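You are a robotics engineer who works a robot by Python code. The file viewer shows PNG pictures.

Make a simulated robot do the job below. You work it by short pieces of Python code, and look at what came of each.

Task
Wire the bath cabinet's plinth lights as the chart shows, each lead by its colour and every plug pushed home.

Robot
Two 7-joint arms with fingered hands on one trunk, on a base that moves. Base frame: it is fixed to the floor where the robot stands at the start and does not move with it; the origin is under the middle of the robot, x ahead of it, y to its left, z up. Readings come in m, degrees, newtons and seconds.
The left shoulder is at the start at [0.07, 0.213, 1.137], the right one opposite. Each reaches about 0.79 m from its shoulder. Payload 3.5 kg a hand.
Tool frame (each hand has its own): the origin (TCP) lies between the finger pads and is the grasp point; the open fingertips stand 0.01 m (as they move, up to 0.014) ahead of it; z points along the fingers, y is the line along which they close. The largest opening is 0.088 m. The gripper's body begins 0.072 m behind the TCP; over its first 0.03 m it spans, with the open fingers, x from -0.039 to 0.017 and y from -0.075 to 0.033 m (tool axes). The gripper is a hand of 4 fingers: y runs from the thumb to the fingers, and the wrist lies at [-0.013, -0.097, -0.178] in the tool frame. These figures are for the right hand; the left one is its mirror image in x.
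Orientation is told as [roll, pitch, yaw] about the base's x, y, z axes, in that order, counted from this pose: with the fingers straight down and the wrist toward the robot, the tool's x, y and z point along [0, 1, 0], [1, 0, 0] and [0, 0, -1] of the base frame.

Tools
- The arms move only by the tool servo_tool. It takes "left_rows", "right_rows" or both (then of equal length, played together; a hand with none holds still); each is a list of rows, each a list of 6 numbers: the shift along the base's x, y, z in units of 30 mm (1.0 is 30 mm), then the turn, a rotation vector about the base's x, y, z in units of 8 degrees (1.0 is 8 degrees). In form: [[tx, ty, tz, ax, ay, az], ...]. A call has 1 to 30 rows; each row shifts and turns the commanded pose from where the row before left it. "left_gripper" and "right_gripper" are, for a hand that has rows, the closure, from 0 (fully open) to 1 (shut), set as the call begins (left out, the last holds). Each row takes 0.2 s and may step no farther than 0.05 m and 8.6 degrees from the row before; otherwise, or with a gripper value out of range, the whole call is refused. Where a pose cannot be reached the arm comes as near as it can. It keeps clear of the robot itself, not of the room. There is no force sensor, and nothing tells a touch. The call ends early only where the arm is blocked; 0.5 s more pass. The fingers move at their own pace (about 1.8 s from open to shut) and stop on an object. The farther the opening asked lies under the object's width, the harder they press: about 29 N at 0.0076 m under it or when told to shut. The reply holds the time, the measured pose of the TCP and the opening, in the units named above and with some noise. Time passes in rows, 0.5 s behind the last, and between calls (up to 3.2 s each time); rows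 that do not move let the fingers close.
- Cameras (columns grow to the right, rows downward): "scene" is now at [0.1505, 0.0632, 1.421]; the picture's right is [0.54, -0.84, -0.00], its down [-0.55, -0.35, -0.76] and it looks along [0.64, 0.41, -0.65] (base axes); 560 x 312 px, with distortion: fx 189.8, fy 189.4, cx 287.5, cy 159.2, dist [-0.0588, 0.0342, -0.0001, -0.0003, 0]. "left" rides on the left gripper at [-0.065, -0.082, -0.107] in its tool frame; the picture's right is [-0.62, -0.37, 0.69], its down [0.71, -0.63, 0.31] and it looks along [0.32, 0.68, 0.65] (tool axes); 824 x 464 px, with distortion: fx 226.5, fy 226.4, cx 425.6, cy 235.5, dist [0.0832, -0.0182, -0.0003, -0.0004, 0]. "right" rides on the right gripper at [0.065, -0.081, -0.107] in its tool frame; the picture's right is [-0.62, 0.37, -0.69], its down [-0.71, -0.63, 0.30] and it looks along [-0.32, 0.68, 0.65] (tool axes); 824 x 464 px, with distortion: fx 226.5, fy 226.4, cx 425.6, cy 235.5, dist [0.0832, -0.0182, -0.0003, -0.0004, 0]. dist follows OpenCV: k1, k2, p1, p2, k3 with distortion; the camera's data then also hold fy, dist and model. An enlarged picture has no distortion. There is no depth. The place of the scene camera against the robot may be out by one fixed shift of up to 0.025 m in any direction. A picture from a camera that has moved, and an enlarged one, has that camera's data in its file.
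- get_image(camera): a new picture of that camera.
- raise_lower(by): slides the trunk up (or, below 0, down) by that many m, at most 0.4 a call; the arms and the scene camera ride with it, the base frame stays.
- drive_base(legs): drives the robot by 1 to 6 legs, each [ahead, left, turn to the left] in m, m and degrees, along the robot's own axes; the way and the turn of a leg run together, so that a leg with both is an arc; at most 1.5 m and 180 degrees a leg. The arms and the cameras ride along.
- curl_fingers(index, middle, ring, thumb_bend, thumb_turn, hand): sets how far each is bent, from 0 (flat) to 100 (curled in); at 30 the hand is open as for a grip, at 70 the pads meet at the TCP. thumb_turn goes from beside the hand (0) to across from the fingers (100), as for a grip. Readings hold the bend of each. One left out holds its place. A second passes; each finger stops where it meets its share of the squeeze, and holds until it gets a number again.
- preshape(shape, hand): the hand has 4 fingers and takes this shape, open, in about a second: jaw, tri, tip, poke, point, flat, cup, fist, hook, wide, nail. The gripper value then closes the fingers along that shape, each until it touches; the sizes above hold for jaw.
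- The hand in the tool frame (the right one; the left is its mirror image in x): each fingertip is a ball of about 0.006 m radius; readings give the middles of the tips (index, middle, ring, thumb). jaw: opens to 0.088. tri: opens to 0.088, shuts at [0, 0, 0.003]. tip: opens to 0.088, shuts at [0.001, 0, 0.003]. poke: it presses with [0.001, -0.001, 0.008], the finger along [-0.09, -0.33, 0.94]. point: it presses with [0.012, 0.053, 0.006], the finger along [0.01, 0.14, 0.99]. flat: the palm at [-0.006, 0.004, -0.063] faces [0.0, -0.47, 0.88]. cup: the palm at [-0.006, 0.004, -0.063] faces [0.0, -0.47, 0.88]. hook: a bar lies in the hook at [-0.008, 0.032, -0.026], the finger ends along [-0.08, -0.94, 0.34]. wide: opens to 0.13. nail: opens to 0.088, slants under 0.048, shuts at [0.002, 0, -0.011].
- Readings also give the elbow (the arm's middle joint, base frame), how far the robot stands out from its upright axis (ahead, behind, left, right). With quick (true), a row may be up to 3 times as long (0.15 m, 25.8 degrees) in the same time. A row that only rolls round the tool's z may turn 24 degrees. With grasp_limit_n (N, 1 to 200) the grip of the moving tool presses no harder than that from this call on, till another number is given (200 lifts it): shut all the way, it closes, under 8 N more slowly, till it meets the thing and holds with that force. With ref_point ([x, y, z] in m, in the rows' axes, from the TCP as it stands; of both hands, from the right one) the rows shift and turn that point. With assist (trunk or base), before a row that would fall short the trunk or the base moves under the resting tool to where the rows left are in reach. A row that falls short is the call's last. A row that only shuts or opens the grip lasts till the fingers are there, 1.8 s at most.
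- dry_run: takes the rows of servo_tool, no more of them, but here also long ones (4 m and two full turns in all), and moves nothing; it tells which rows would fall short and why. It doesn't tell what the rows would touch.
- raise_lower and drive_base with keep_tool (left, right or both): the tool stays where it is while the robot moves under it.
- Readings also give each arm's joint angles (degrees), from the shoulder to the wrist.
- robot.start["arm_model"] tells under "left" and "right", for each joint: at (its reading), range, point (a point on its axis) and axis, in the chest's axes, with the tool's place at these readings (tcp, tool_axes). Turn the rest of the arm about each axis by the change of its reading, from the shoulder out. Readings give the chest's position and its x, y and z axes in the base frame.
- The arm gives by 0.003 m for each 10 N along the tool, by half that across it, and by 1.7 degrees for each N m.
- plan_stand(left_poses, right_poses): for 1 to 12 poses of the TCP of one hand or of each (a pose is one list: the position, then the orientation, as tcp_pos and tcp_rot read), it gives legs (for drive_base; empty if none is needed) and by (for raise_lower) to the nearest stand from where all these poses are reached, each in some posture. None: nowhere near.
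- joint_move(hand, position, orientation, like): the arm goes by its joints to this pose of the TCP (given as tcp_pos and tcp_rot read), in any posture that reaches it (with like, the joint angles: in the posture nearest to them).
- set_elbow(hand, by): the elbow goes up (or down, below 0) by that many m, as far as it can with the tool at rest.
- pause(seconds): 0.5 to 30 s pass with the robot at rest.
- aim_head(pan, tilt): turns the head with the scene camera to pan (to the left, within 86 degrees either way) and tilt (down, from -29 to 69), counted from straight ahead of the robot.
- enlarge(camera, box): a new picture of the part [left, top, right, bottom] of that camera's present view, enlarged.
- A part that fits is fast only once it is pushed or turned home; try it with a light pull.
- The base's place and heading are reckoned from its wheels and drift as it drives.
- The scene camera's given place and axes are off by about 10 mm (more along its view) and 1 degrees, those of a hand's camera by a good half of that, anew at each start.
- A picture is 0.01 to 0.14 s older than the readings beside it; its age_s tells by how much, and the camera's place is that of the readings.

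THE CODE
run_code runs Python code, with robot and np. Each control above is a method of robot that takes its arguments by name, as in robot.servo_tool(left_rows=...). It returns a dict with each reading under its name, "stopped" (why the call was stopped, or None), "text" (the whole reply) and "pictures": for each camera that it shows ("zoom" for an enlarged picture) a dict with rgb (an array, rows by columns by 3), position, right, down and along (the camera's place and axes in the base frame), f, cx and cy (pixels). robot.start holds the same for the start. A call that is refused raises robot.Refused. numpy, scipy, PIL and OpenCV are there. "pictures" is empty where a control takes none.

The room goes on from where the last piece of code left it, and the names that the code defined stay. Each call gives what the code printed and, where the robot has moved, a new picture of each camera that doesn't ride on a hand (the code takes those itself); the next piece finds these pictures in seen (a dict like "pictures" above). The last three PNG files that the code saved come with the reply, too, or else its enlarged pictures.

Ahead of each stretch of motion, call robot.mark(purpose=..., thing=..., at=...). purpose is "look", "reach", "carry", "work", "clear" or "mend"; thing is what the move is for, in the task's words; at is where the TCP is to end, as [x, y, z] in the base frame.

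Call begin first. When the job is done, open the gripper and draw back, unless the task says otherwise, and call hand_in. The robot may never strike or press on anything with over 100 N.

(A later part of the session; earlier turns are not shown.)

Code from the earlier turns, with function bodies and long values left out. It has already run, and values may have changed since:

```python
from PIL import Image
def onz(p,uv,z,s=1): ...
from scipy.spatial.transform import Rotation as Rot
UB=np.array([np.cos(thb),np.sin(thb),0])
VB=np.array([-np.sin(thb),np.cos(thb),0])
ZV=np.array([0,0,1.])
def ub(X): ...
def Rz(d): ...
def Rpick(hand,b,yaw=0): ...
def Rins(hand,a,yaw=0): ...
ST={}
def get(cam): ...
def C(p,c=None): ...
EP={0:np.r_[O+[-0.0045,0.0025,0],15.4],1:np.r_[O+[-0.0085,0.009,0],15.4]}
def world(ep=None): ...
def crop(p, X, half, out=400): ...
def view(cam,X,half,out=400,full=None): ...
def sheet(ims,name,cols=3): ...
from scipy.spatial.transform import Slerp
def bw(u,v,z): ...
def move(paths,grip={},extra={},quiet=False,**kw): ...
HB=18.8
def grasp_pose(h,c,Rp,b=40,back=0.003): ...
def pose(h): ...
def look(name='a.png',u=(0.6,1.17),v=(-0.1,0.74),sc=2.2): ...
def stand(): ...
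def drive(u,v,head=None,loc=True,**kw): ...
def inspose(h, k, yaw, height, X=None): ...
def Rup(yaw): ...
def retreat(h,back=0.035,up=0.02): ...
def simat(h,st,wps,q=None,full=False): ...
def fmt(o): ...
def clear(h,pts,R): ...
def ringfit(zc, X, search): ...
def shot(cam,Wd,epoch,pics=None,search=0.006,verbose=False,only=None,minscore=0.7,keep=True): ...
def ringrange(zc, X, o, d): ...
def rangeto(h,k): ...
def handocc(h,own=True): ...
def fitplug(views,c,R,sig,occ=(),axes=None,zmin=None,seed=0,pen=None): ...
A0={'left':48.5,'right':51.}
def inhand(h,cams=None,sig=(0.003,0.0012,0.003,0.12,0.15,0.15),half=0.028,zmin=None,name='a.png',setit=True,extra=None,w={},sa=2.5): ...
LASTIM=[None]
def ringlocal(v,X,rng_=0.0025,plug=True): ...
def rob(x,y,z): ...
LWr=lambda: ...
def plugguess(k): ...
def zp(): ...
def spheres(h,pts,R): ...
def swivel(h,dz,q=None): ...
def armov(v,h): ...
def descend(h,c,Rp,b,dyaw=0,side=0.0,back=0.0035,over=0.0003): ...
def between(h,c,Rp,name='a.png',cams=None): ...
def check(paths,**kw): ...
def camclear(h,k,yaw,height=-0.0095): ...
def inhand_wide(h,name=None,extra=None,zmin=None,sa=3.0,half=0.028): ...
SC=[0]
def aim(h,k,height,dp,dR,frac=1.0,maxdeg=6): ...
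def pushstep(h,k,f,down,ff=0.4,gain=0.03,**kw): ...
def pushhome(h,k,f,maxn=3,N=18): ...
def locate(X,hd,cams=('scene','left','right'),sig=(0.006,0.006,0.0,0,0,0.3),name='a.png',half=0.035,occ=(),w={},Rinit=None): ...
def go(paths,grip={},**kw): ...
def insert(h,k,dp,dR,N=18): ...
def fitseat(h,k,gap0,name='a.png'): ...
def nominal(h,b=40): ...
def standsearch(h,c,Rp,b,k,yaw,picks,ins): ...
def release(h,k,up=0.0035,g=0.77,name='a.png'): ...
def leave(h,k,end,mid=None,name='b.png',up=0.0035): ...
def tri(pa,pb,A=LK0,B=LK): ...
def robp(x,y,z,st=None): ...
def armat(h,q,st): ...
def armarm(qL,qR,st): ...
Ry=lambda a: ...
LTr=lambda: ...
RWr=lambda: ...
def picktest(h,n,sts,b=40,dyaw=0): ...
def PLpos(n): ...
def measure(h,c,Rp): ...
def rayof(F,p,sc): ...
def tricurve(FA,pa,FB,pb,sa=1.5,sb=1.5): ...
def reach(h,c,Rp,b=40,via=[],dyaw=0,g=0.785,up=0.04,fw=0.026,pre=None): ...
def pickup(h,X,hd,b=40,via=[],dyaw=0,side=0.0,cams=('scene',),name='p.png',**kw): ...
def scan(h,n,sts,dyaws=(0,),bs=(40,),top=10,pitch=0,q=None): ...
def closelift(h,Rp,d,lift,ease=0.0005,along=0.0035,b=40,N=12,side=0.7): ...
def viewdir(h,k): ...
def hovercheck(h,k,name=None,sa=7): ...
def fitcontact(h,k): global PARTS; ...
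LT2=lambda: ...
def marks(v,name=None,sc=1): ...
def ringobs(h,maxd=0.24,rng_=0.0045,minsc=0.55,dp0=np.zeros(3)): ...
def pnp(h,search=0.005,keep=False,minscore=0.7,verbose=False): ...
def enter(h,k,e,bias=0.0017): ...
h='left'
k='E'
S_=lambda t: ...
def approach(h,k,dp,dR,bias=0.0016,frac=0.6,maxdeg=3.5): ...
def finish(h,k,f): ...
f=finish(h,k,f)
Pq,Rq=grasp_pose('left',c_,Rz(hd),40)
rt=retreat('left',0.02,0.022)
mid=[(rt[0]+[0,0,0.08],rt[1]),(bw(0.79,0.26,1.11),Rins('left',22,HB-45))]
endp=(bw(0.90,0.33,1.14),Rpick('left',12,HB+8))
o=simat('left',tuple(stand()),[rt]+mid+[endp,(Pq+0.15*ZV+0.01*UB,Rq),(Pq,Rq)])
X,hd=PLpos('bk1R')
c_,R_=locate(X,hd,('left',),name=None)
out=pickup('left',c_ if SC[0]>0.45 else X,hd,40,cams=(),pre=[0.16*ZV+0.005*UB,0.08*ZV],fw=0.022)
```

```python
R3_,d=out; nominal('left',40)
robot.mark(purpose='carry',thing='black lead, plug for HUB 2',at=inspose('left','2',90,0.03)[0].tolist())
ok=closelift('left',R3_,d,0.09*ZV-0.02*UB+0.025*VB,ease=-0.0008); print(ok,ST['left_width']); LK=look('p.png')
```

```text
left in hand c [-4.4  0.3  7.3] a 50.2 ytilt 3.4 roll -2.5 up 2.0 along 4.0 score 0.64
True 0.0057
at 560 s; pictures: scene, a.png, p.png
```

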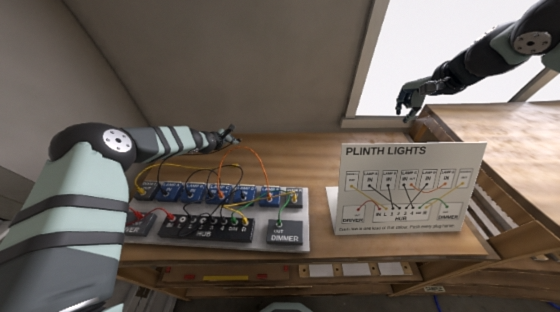

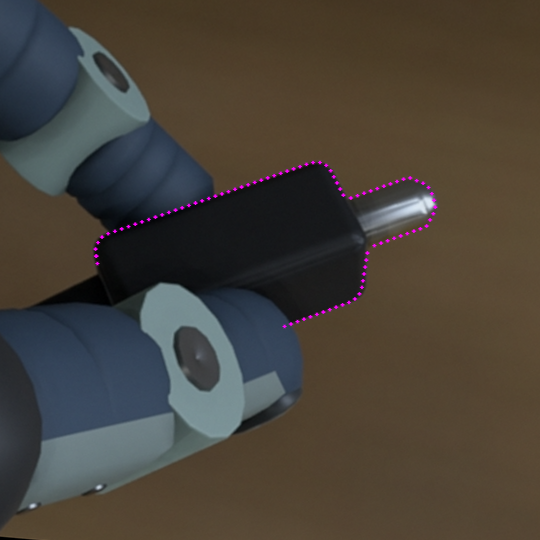

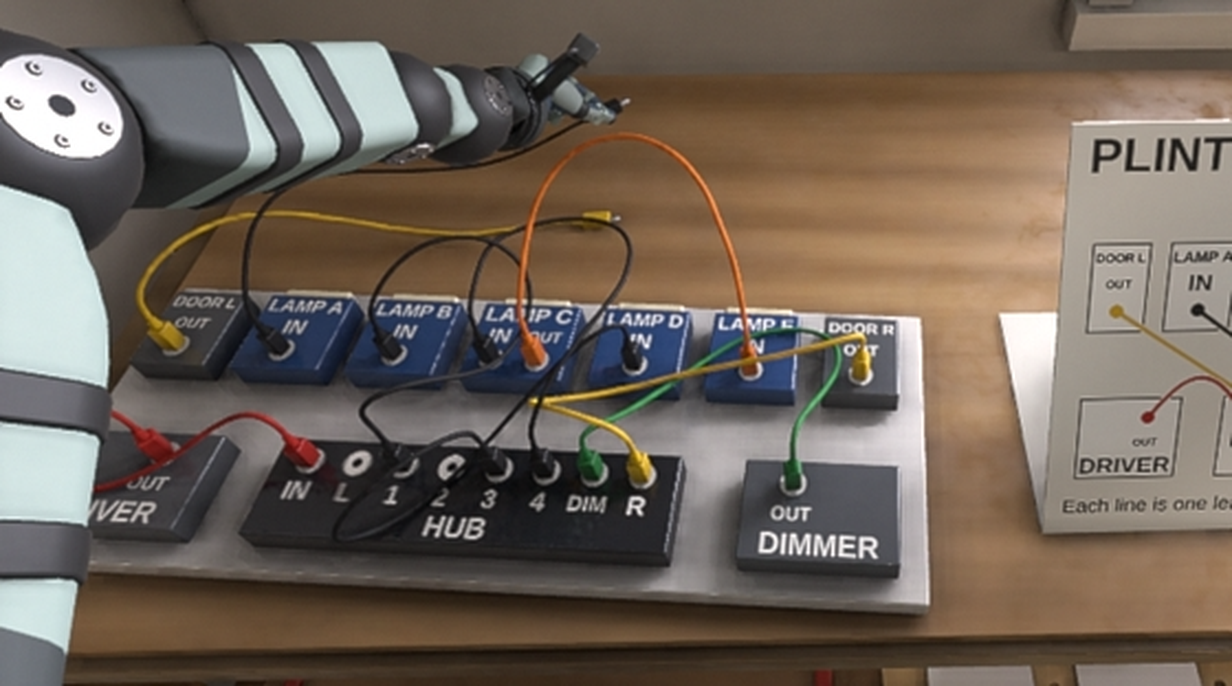

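```python
h='left'; k='2'; yaw=90
p,Rr=pose(h); Pi,Ri=inspose(h,k,yaw,0.02)
sl=Slerp([0,1],Rot.from_matrix([Rr,Ri])); S_=lambda t: sl(t).as_matrix()
go({h:[(bw(0.965,0.385,1.0),S_(0.2)),(bw(0.905,0.355,1.065),S_(0.52))]})
drive(0.175,0.325,HB,loc=False); print(ub(pose(h)[0]))
Xc=bw(0.69,0.44,0.88); V3=[view(c,Xc,0.09,700) for c in('scene','left')]; print([v is None for v in V3])
sheet([marks(v) for v in V3 if v is not None],'p.png',2)
```

```text
left n 14 err 0.0001 margin 24 end q [146.  14.  -2. 102. -24.  12. -40.] {'wall': 0.279, 'back': 0.182, 'chart': 0.312, 'board': 0.115}
arm-arm 0.31 | every row is in reach | OK
stand [ 0.172  0.326 19.1  ] 565.3
[0.8067 0.5058 1.0675]
[False, True]
at 566 s; pictures: scene, p.png
```

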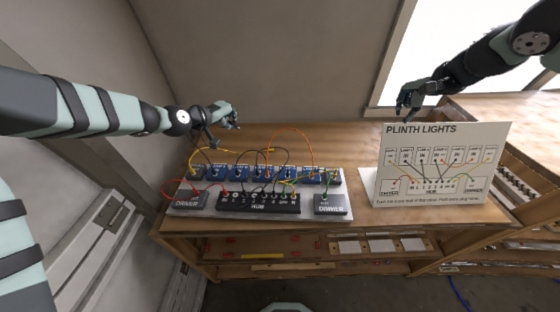

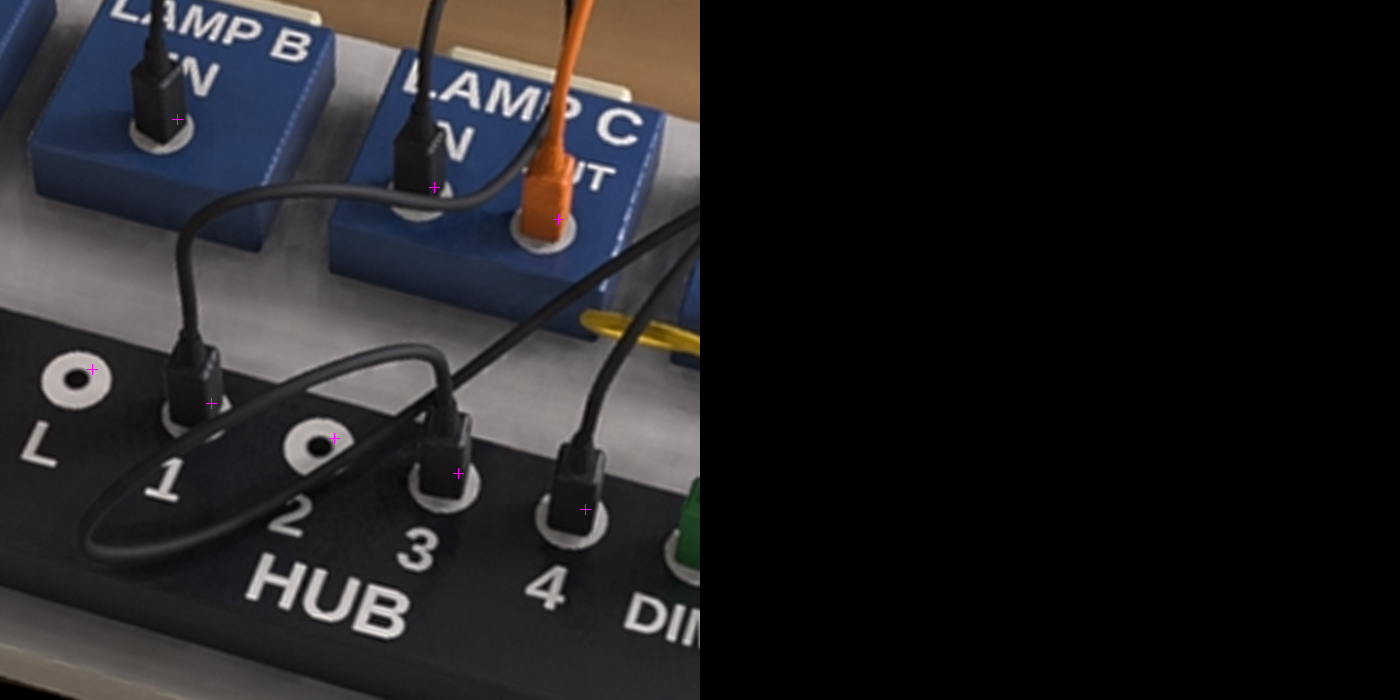

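```python
W_=world(); sh=[onz(V3[0],px,W_[k_][2],1)-W_[k_] for k_,px in [('2',(319,447)),('L',(76,379))]]; print([(ub(s_)*1000).round(1) for s_ in sh])
ep=max(EP); EP[ep]=EP[ep]+np.r_[np.mean(sh,0)[:2],0,0]
p,Rr=pose(h); Pi,Ri=inspose(h,k,yaw,0.02); sl=Slerp([0,1],Rot.from_matrix([Rr,Ri]))
path={h:[(Pi+0.125*ZV+0.035*UB+0.005*VB,S_(0.9)),(Pi+0.035*ZV+0.014*UB+0.002*VB,Ri),(Pi,Ri,1.6)]}
if check(path):
    move(path); A0[h]=52
    dp,dR,e=hovercheck(h,k,'p.png'); f_=C(get(h)); marks(f_,'b.png',1.5)
```

```text
[array([-3.8,  2.9,  0. ]), array([-4.2,  3. ,  0. ])]
left n 17 err 0.0001 margin 18 end q [ 129.    8.   -5.  126.  -48.   28. -131.] {'wall': 0.142, 'back': 0.373, 'chart': 0.395, 'board': 0.065}
arm-arm 0.31 | every row is in reach | OK
left rows 17 err mm [-1.  -0.9  1.3] deg [-0.2  0.2  0. ] w 0.0059 q [130.4, 8.2, -4.8, 126.9, -47.8, 28.4, -131.1] elbow [0.48 0.59 1.31]
pnp 5 [ 0.4 -1.1  1.2] ring 0.75 [-0.  -0.1 -0. ] 1.016
left in hand c [-3.7 -0.   7. ] a 50.1 ytilt -1.7 roll -4.7 up 1.8 along 3.3 score 0.71
2 pin tip - socket (u,v,z) mm [-1.1  0.5 23.2] tilt [-0.  5.]
at 569 s; pictures: scene, p.png, b.png
```

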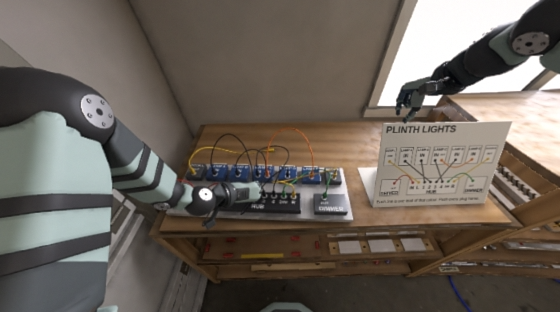

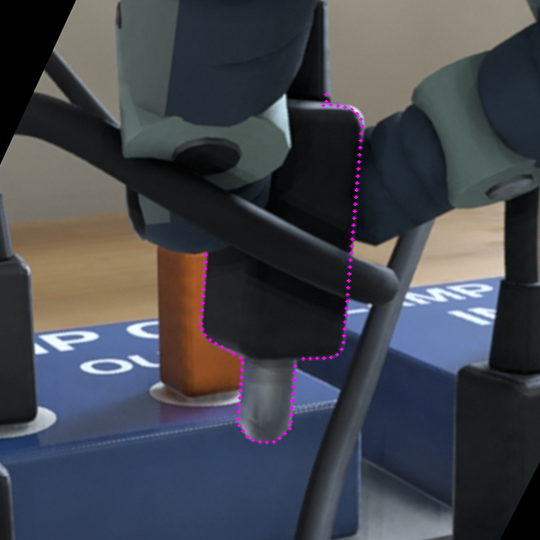

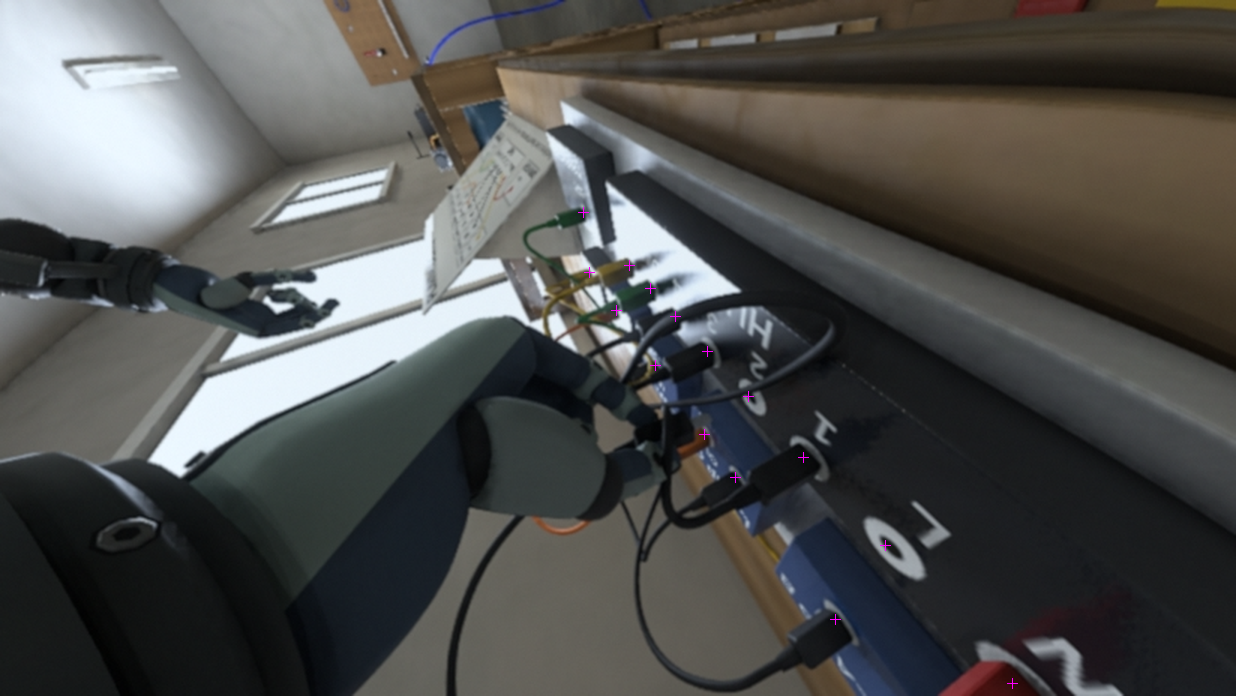

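```python
X=world()[k]; vs=[view('left',X-dp+[0,0,0.012],0.03,660),view('scene',X+[0,0,0.02],0.06,660),view('right',X+[0,0,0.02],0.06,660)]; print([v is None for v in vs]); sheet(vs,'p.png',3); print(ST['left_fingertips'],ST['left_bend'])
```

```text
[False, False, True]
[[-0.0012, 0.0101, 0.004], [0.0078, -0.0017, -0.0486], [0.021, -0.004, -0.054], [-0.0006, -0.011, 0.0032]] [65.0, 100.0, 100.0, 68.0, 100.0]
at 569 s; pictures: p.png
```

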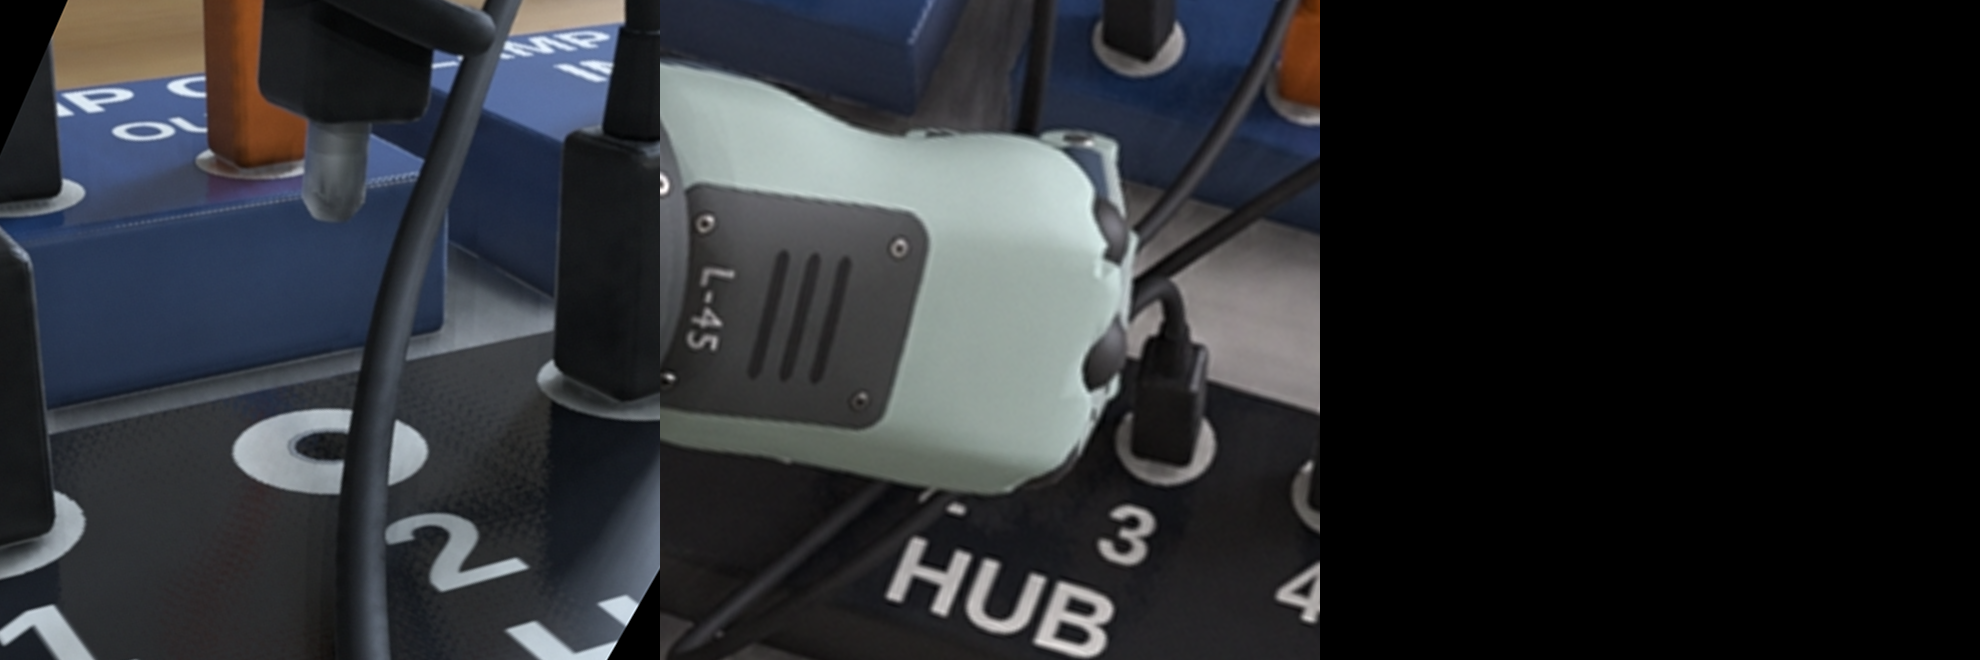

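```python
robot.mark(purpose='work',thing='plug into HUB 2',at=inspose(h,k,90,-0.0095)[0].tolist())
vd=viewdir(h,k); lf=np.cross(ZV,vd); P_,R_=aim(h,k,0.004,dp,dR,0.6,3.5); move({h:[(P_+0.0016*vd+0.0025*lf,R_)]},vmax=0.012,wmax=4,quiet=True)
dp,dR,e=hovercheck(h,k); sheet([LASTIM[0],view(h,X-dp+[0,0,0.006],0.013,540)],'p.png',2)
```

```text
pnp 5 [ 0.3 -2.1  2.5] ring 0.73 [-0.  -0.1  0. ] 1.012
left in hand c [-3.7 -0.2  6.1] a 50.1 ytilt -4.4 roll -5.9 up 2.6 along 2.7 score 0.63
2 pin tip - socket (u,v,z) mm [1.8 4.  4.9] tilt [0.1 4.8]
at 571 s; pictures: scene, p.png
```

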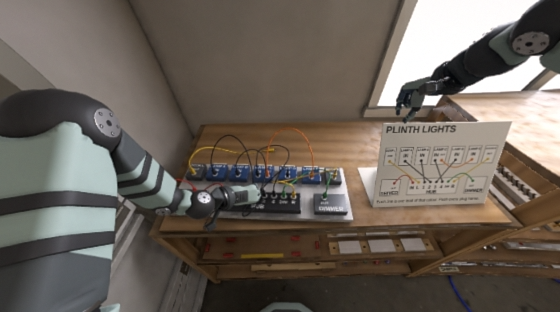

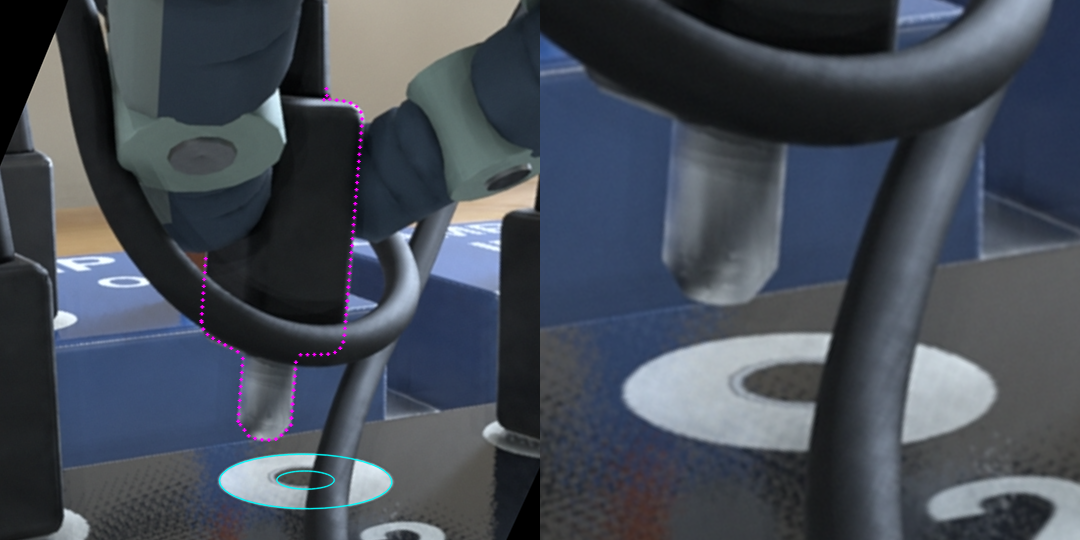

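```python
f=enter(h,k,e,bias=0.0014); sheet([f['im'],view(h,X-dp+[0,0,0.005],0.012,540)],'p.png',2); print(ST['left_fingertips'])
```

```text
pnp 5 [-0.7 -1.3 -0.8] 2 gap 5.3 mm lean [ 3.3 -6.3] tcp [-0.9 -1.3 24.6] inh [-3.9  1.9  5.4] score 0.54 ring 0.13 [-0.4 -0.5 -2.1] 1.004
[[-0.0012, 0.0101, 0.004], [0.0078, -0.0017, -0.0486], [0.0217, -0.003, -0.0532], [0.0017, -0.0093, 0.0024]]
at 573 s; pictures: scene, p.png
```

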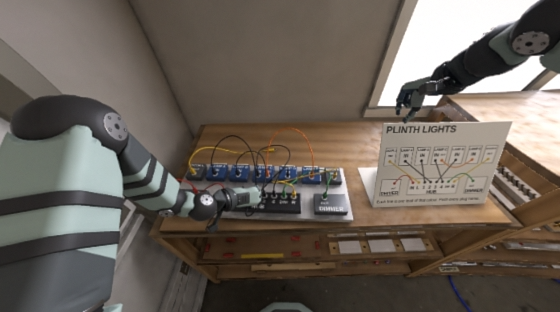

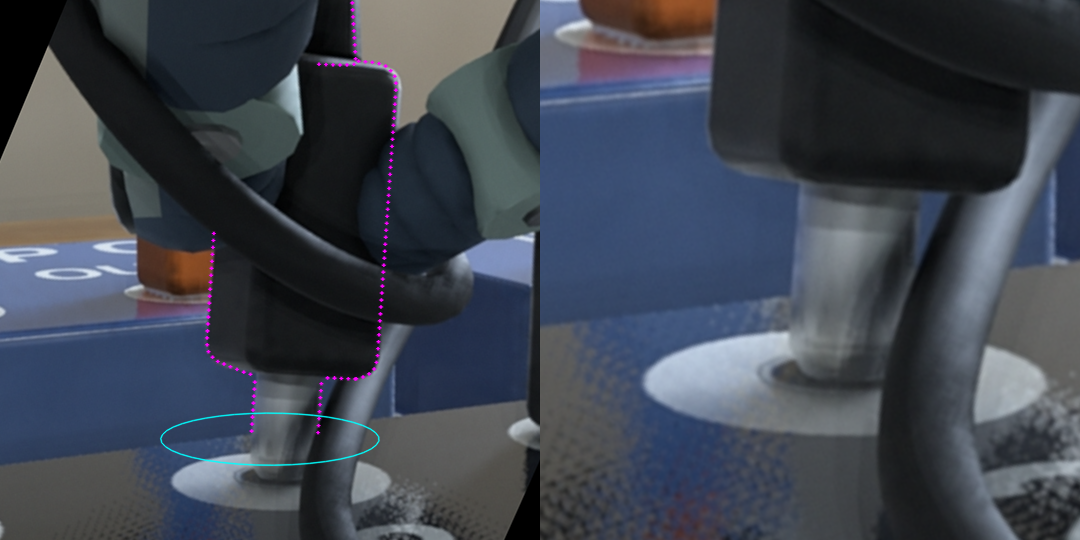

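```python
import inspect
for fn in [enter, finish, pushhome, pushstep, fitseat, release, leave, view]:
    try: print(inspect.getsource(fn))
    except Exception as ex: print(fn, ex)
print(pose('left'))
X=world()['2']; print(X)
im=view('left',X-np.array([0.0003,-0.0021,0.0025])+[0,0,0.005],0.014,600)
print(type(im))
```

```text
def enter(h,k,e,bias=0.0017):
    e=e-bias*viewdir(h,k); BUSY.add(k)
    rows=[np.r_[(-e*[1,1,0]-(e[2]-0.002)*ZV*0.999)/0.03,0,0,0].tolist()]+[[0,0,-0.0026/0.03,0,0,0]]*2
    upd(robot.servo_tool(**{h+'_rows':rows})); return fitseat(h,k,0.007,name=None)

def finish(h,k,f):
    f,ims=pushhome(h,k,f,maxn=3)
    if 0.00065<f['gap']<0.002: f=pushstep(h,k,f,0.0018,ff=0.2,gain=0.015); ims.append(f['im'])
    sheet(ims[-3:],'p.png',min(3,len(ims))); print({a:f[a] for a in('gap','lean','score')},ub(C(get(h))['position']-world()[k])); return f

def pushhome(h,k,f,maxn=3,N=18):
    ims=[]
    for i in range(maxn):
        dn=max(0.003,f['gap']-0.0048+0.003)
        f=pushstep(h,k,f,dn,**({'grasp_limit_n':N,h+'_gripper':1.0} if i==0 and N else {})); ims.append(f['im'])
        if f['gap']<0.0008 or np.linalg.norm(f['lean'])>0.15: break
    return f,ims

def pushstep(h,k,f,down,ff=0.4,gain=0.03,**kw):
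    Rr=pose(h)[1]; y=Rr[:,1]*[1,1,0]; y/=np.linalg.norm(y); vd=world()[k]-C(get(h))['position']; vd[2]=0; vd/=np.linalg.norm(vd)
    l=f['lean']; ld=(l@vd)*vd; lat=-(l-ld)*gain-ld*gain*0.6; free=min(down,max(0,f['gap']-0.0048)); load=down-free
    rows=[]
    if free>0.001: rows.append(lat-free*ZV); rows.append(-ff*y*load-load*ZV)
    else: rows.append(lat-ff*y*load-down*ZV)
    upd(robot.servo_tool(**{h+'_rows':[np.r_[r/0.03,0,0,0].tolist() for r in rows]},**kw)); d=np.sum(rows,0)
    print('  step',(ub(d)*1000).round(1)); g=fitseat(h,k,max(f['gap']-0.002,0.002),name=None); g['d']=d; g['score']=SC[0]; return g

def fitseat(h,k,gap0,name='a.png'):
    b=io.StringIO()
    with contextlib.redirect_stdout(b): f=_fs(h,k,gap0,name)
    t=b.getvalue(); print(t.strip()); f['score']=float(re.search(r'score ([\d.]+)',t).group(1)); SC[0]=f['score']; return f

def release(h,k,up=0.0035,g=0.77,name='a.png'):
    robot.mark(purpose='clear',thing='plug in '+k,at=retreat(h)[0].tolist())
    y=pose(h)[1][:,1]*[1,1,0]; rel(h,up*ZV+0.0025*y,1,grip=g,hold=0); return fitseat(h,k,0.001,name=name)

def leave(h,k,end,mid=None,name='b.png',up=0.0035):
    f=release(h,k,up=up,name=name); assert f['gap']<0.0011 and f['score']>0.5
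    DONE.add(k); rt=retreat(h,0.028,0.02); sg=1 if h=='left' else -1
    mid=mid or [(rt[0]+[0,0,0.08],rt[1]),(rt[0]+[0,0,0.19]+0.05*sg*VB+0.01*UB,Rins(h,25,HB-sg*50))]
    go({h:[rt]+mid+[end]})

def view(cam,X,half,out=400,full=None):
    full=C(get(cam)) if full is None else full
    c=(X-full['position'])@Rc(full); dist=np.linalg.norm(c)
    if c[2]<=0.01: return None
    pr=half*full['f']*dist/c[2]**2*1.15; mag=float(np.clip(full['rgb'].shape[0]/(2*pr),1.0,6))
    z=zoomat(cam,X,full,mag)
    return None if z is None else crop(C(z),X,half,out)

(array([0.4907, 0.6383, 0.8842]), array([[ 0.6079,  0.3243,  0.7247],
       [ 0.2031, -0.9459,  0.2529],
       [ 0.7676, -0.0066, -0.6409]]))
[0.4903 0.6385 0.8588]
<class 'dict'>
at 573 s; pictures: 3717_zoom.png
```

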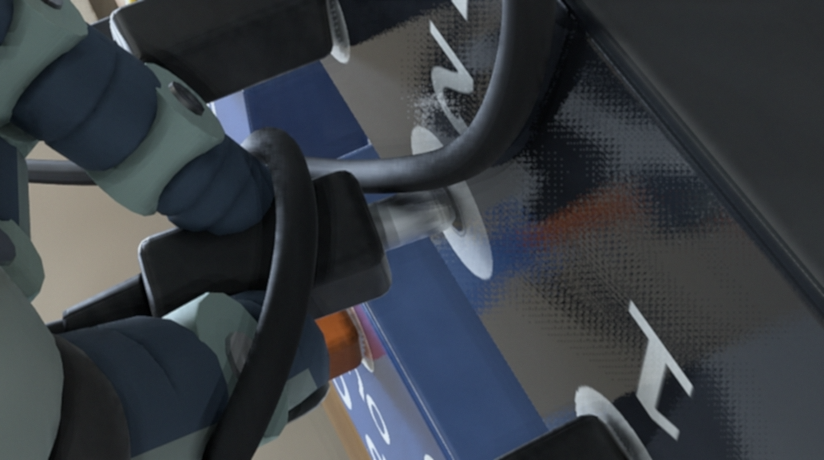

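```python
print(im.keys())
Xs=X-np.array([0.0003,-0.0021,0.0025])
v1=view('left',Xs+[0,0,0.008],0.018,900)
marks(v1,'a.png',1) 
v2=view('scene',X+[0,0,0.03],0.08,700)
marks(v2,'b.png',1)
```

```text
dict_keys(['position', 'right', 'down', 'along', 'f', 'cx', 'cy', 'rgb'])
at 573 s; pictures: a.png, b.png
```

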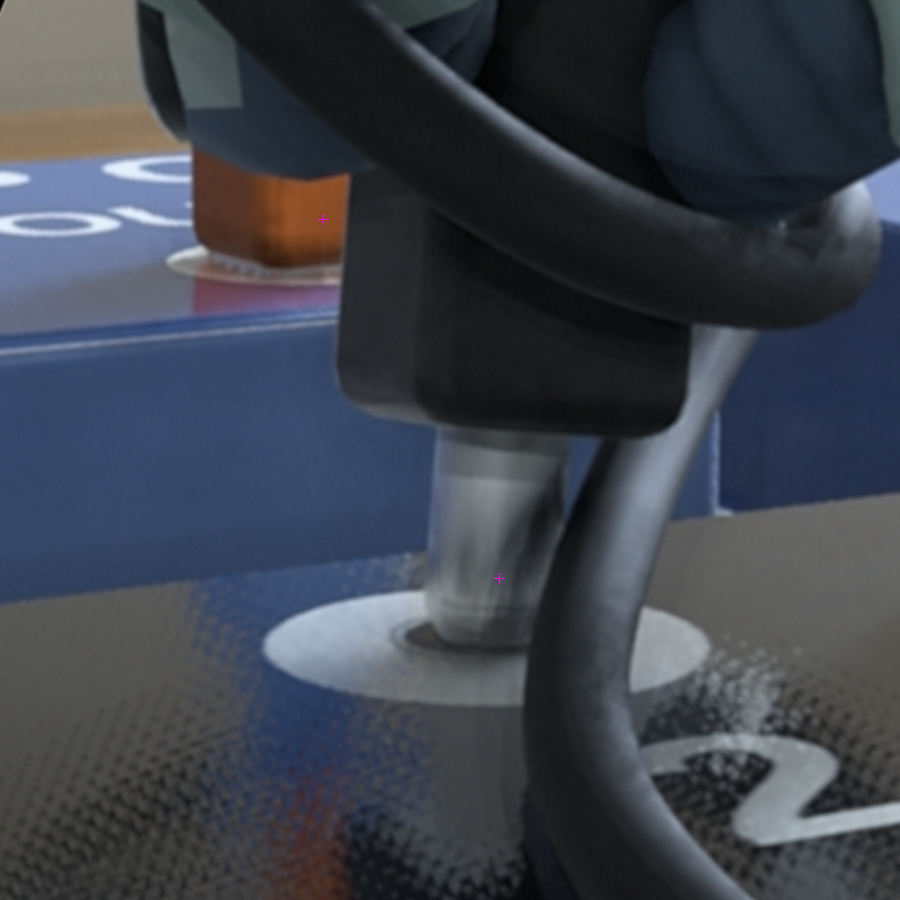

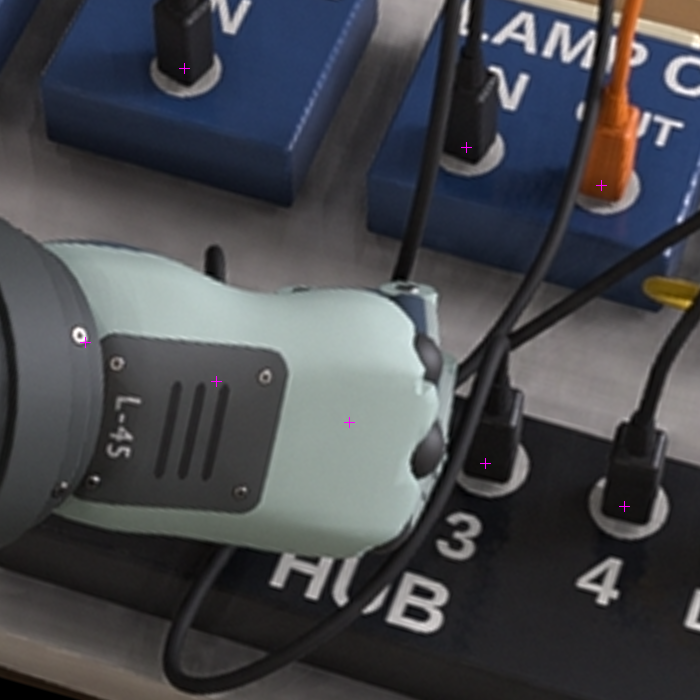

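```python
vv=view('left',Xs+[0,0,0.008],0.045,900); vr=view('right',X+[0,0,0.02],0.06,900)
Image.fromarray(vv['rgb']).save('a.png')
g=lambda a:(255*(a/255.)**0.7).astype(np.uint8)
Image.fromarray(g(vv['rgb'])).save('a.png')
if vr is not None: Image.fromarray(g(vr['rgb'])).save('b.png')
full=C(get('left')); Image.fromarray(full['rgb']).resize((1648,928),Image.LANCZOS).save('c.png')
print(ub(full['position']-X), pose('right'))
```

```text
[-0.1309  0.0755  0.038 ] (array([0.6824, 0.2665, 1.1512]), array([[-0.4871,  0.8734, -0.0003],
       [ 0.8733,  0.4871, -0.0062],
       [-0.0052, -0.0033, -1.    ]]))
at 573 s; pictures: a.png, c.png
```

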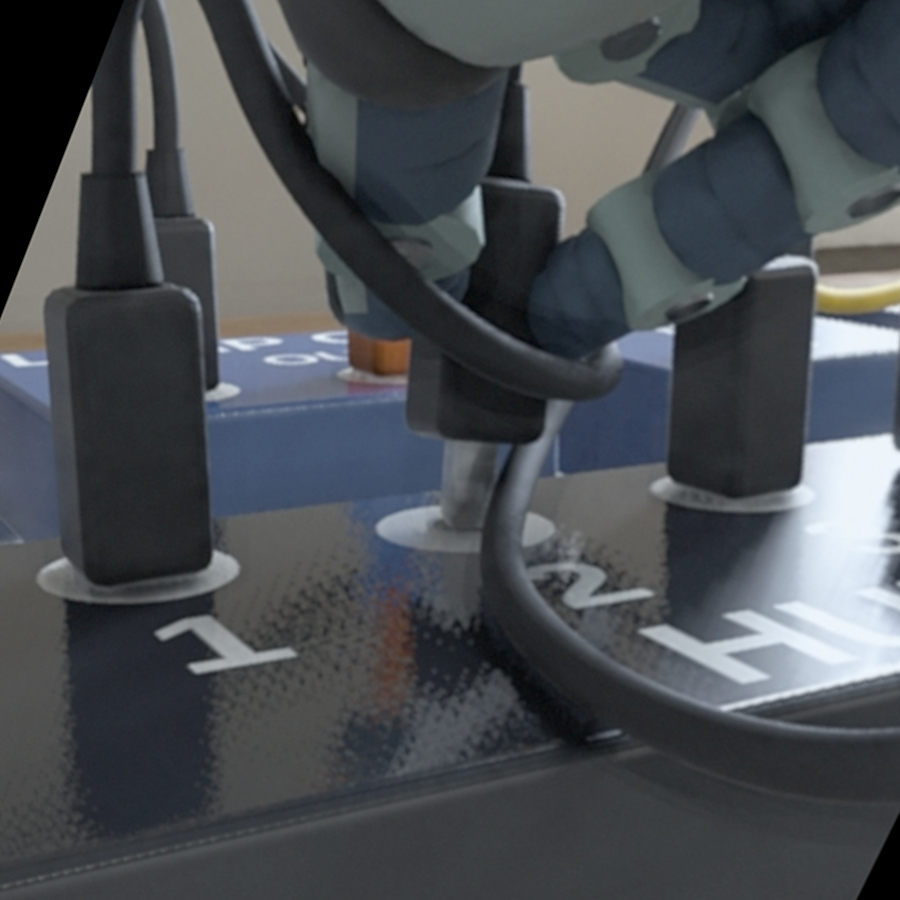

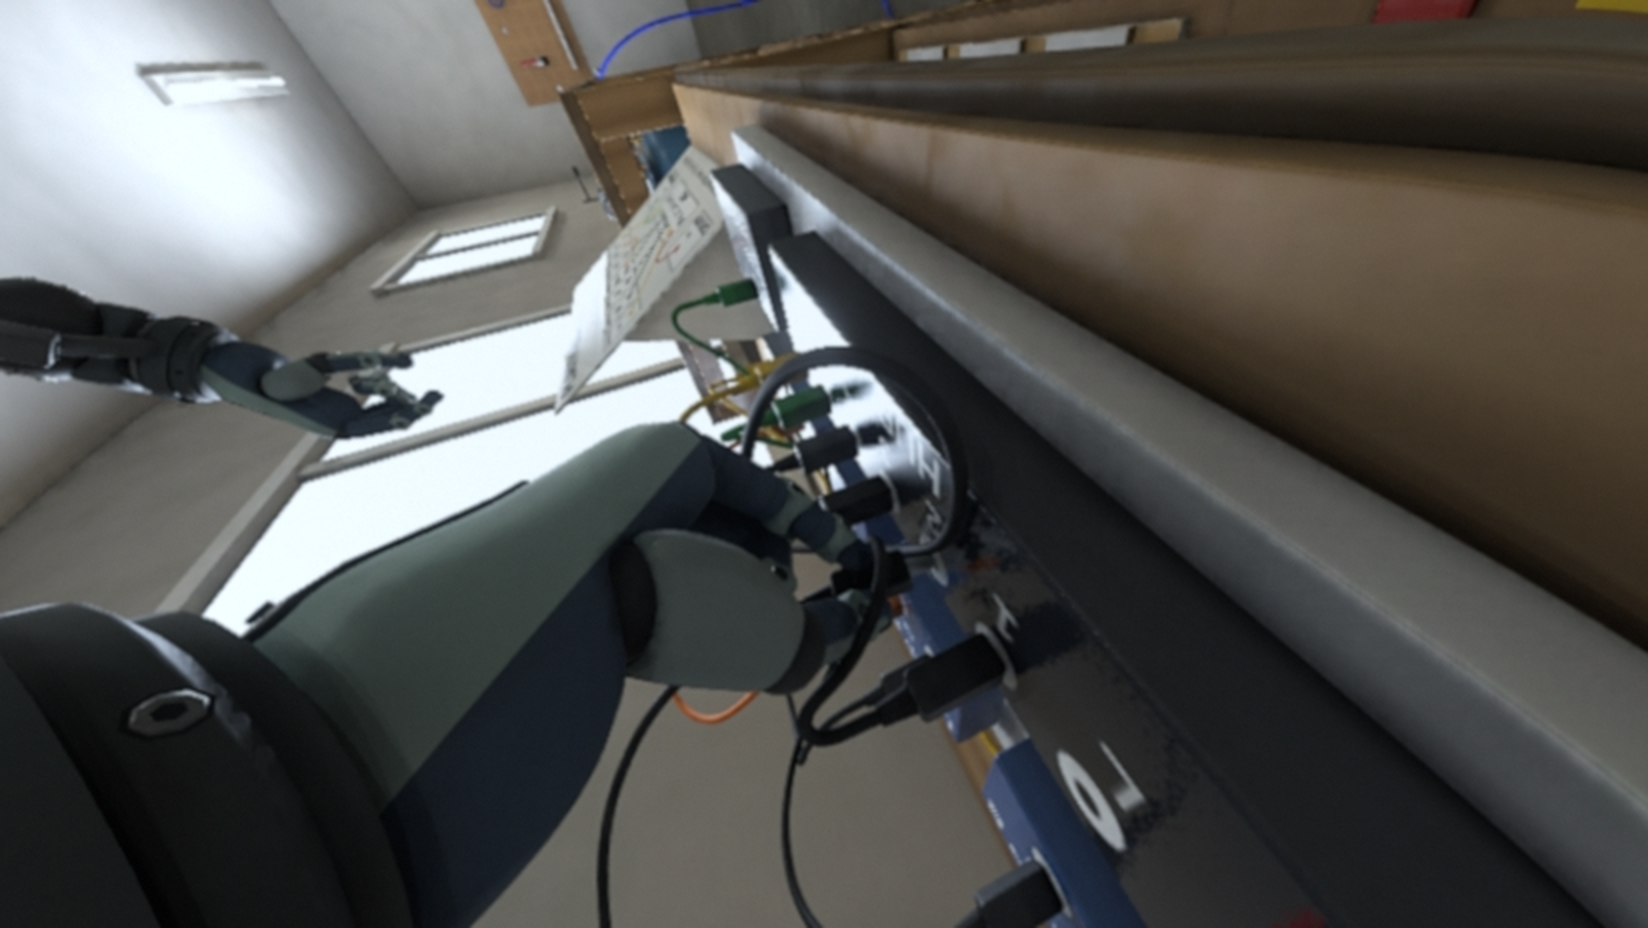

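```python
print(LK['rgb'].shape, LK['position'], LK['sc'])
va=crop(LK,X+[0,0,0.02],0.13,900); marks(va,'a.png')
vb=view('scene',X+[0,0,0.02],0.13,900); marks(vb,'b.png')
Image.open('p.png').save('c.png')
```

```text
(312, 560, 3) [0.3364 0.2931 1.4259] 2.2
at 573 s; pictures: a.png, b.png, c.png
```

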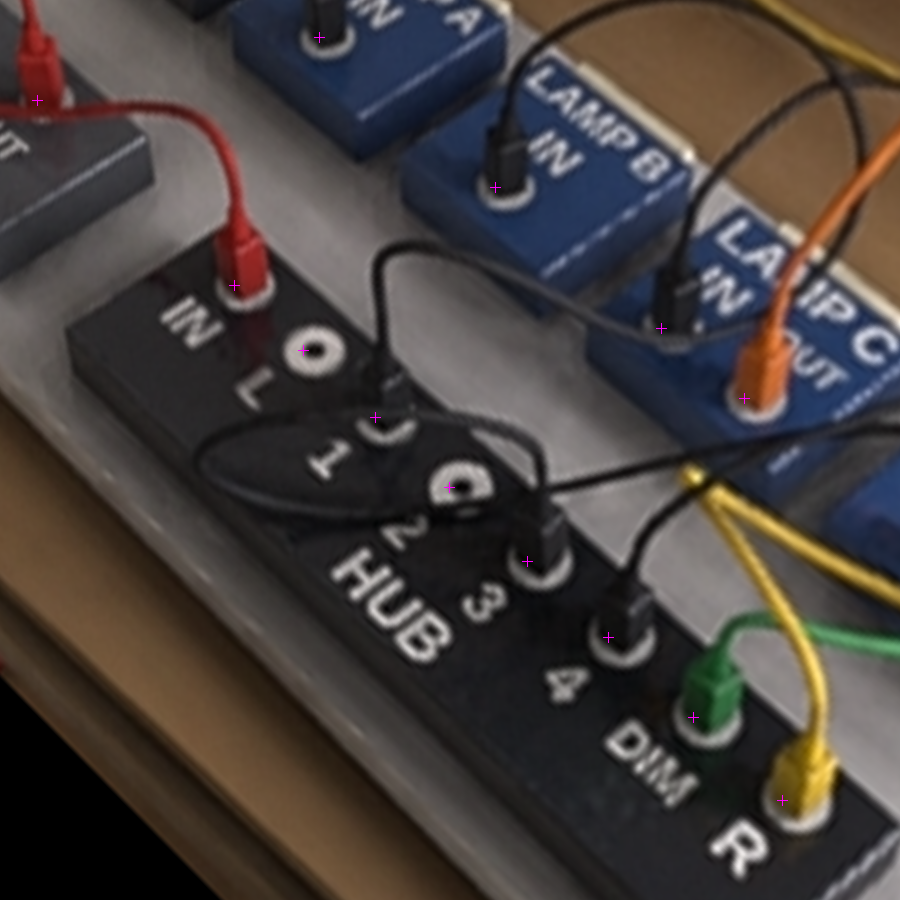

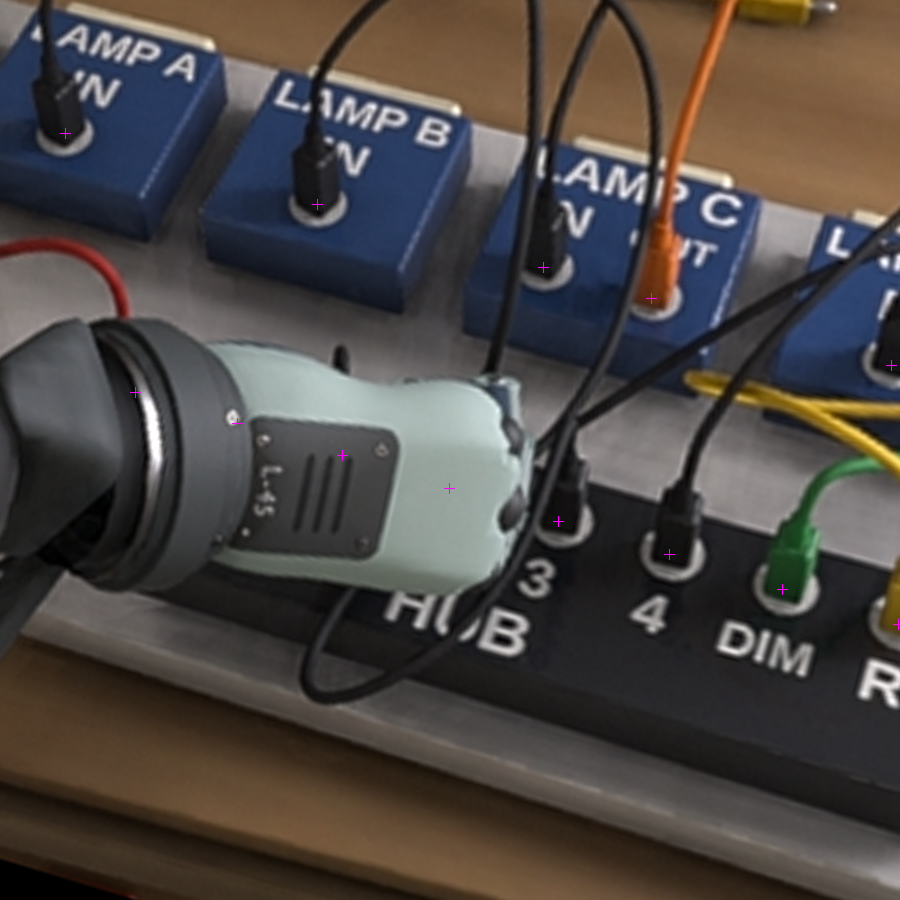

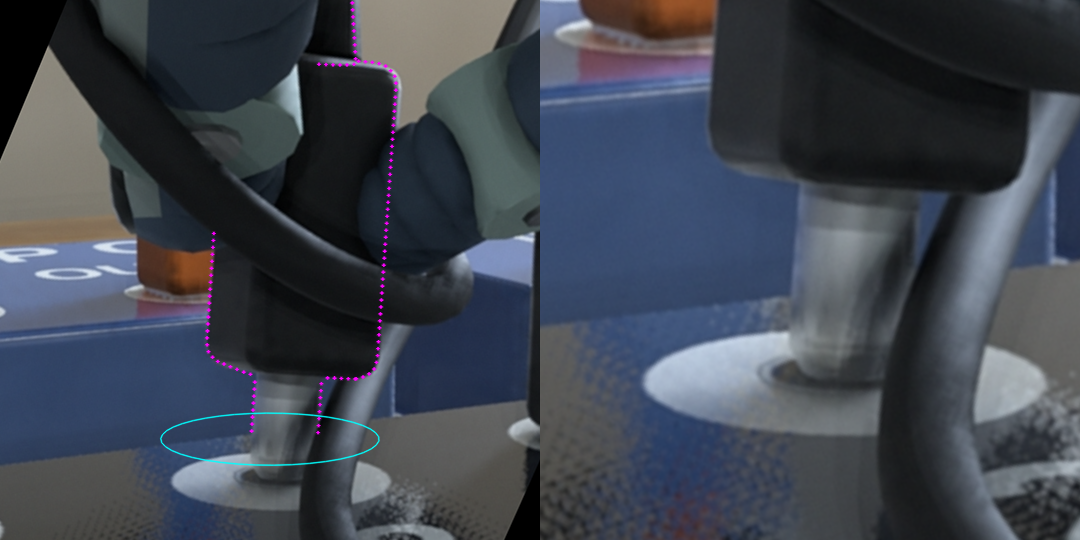

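```python
vl=view('left',X+ (-0.045*UB)+(-0.012*VB)+[0,0,0.015],0.07,1000)
vs=view('scene',X+(-0.03*UB)+[0,0,0.01],0.07,1000)
def grid(a,name,gam=0.65):
    from PIL import ImageDraw
    im=Image.fromarray((255*(a/255.)**gam).astype(np.uint8)); d=ImageDraw.Draw(im)
    for x in range(0,im.width,100):
        for y in range(0,im.height,100): d.line([x-3,y,x+3,y],fill=(255,255,0)); d.line([x,y-3,x,y+3],fill=(255,255,0))
    im.save(name)
grid(marks(vl),'a.png'); grid(marks(vs),'b.png')
```

```text
at 573 s; pictures: a.png, b.png
```

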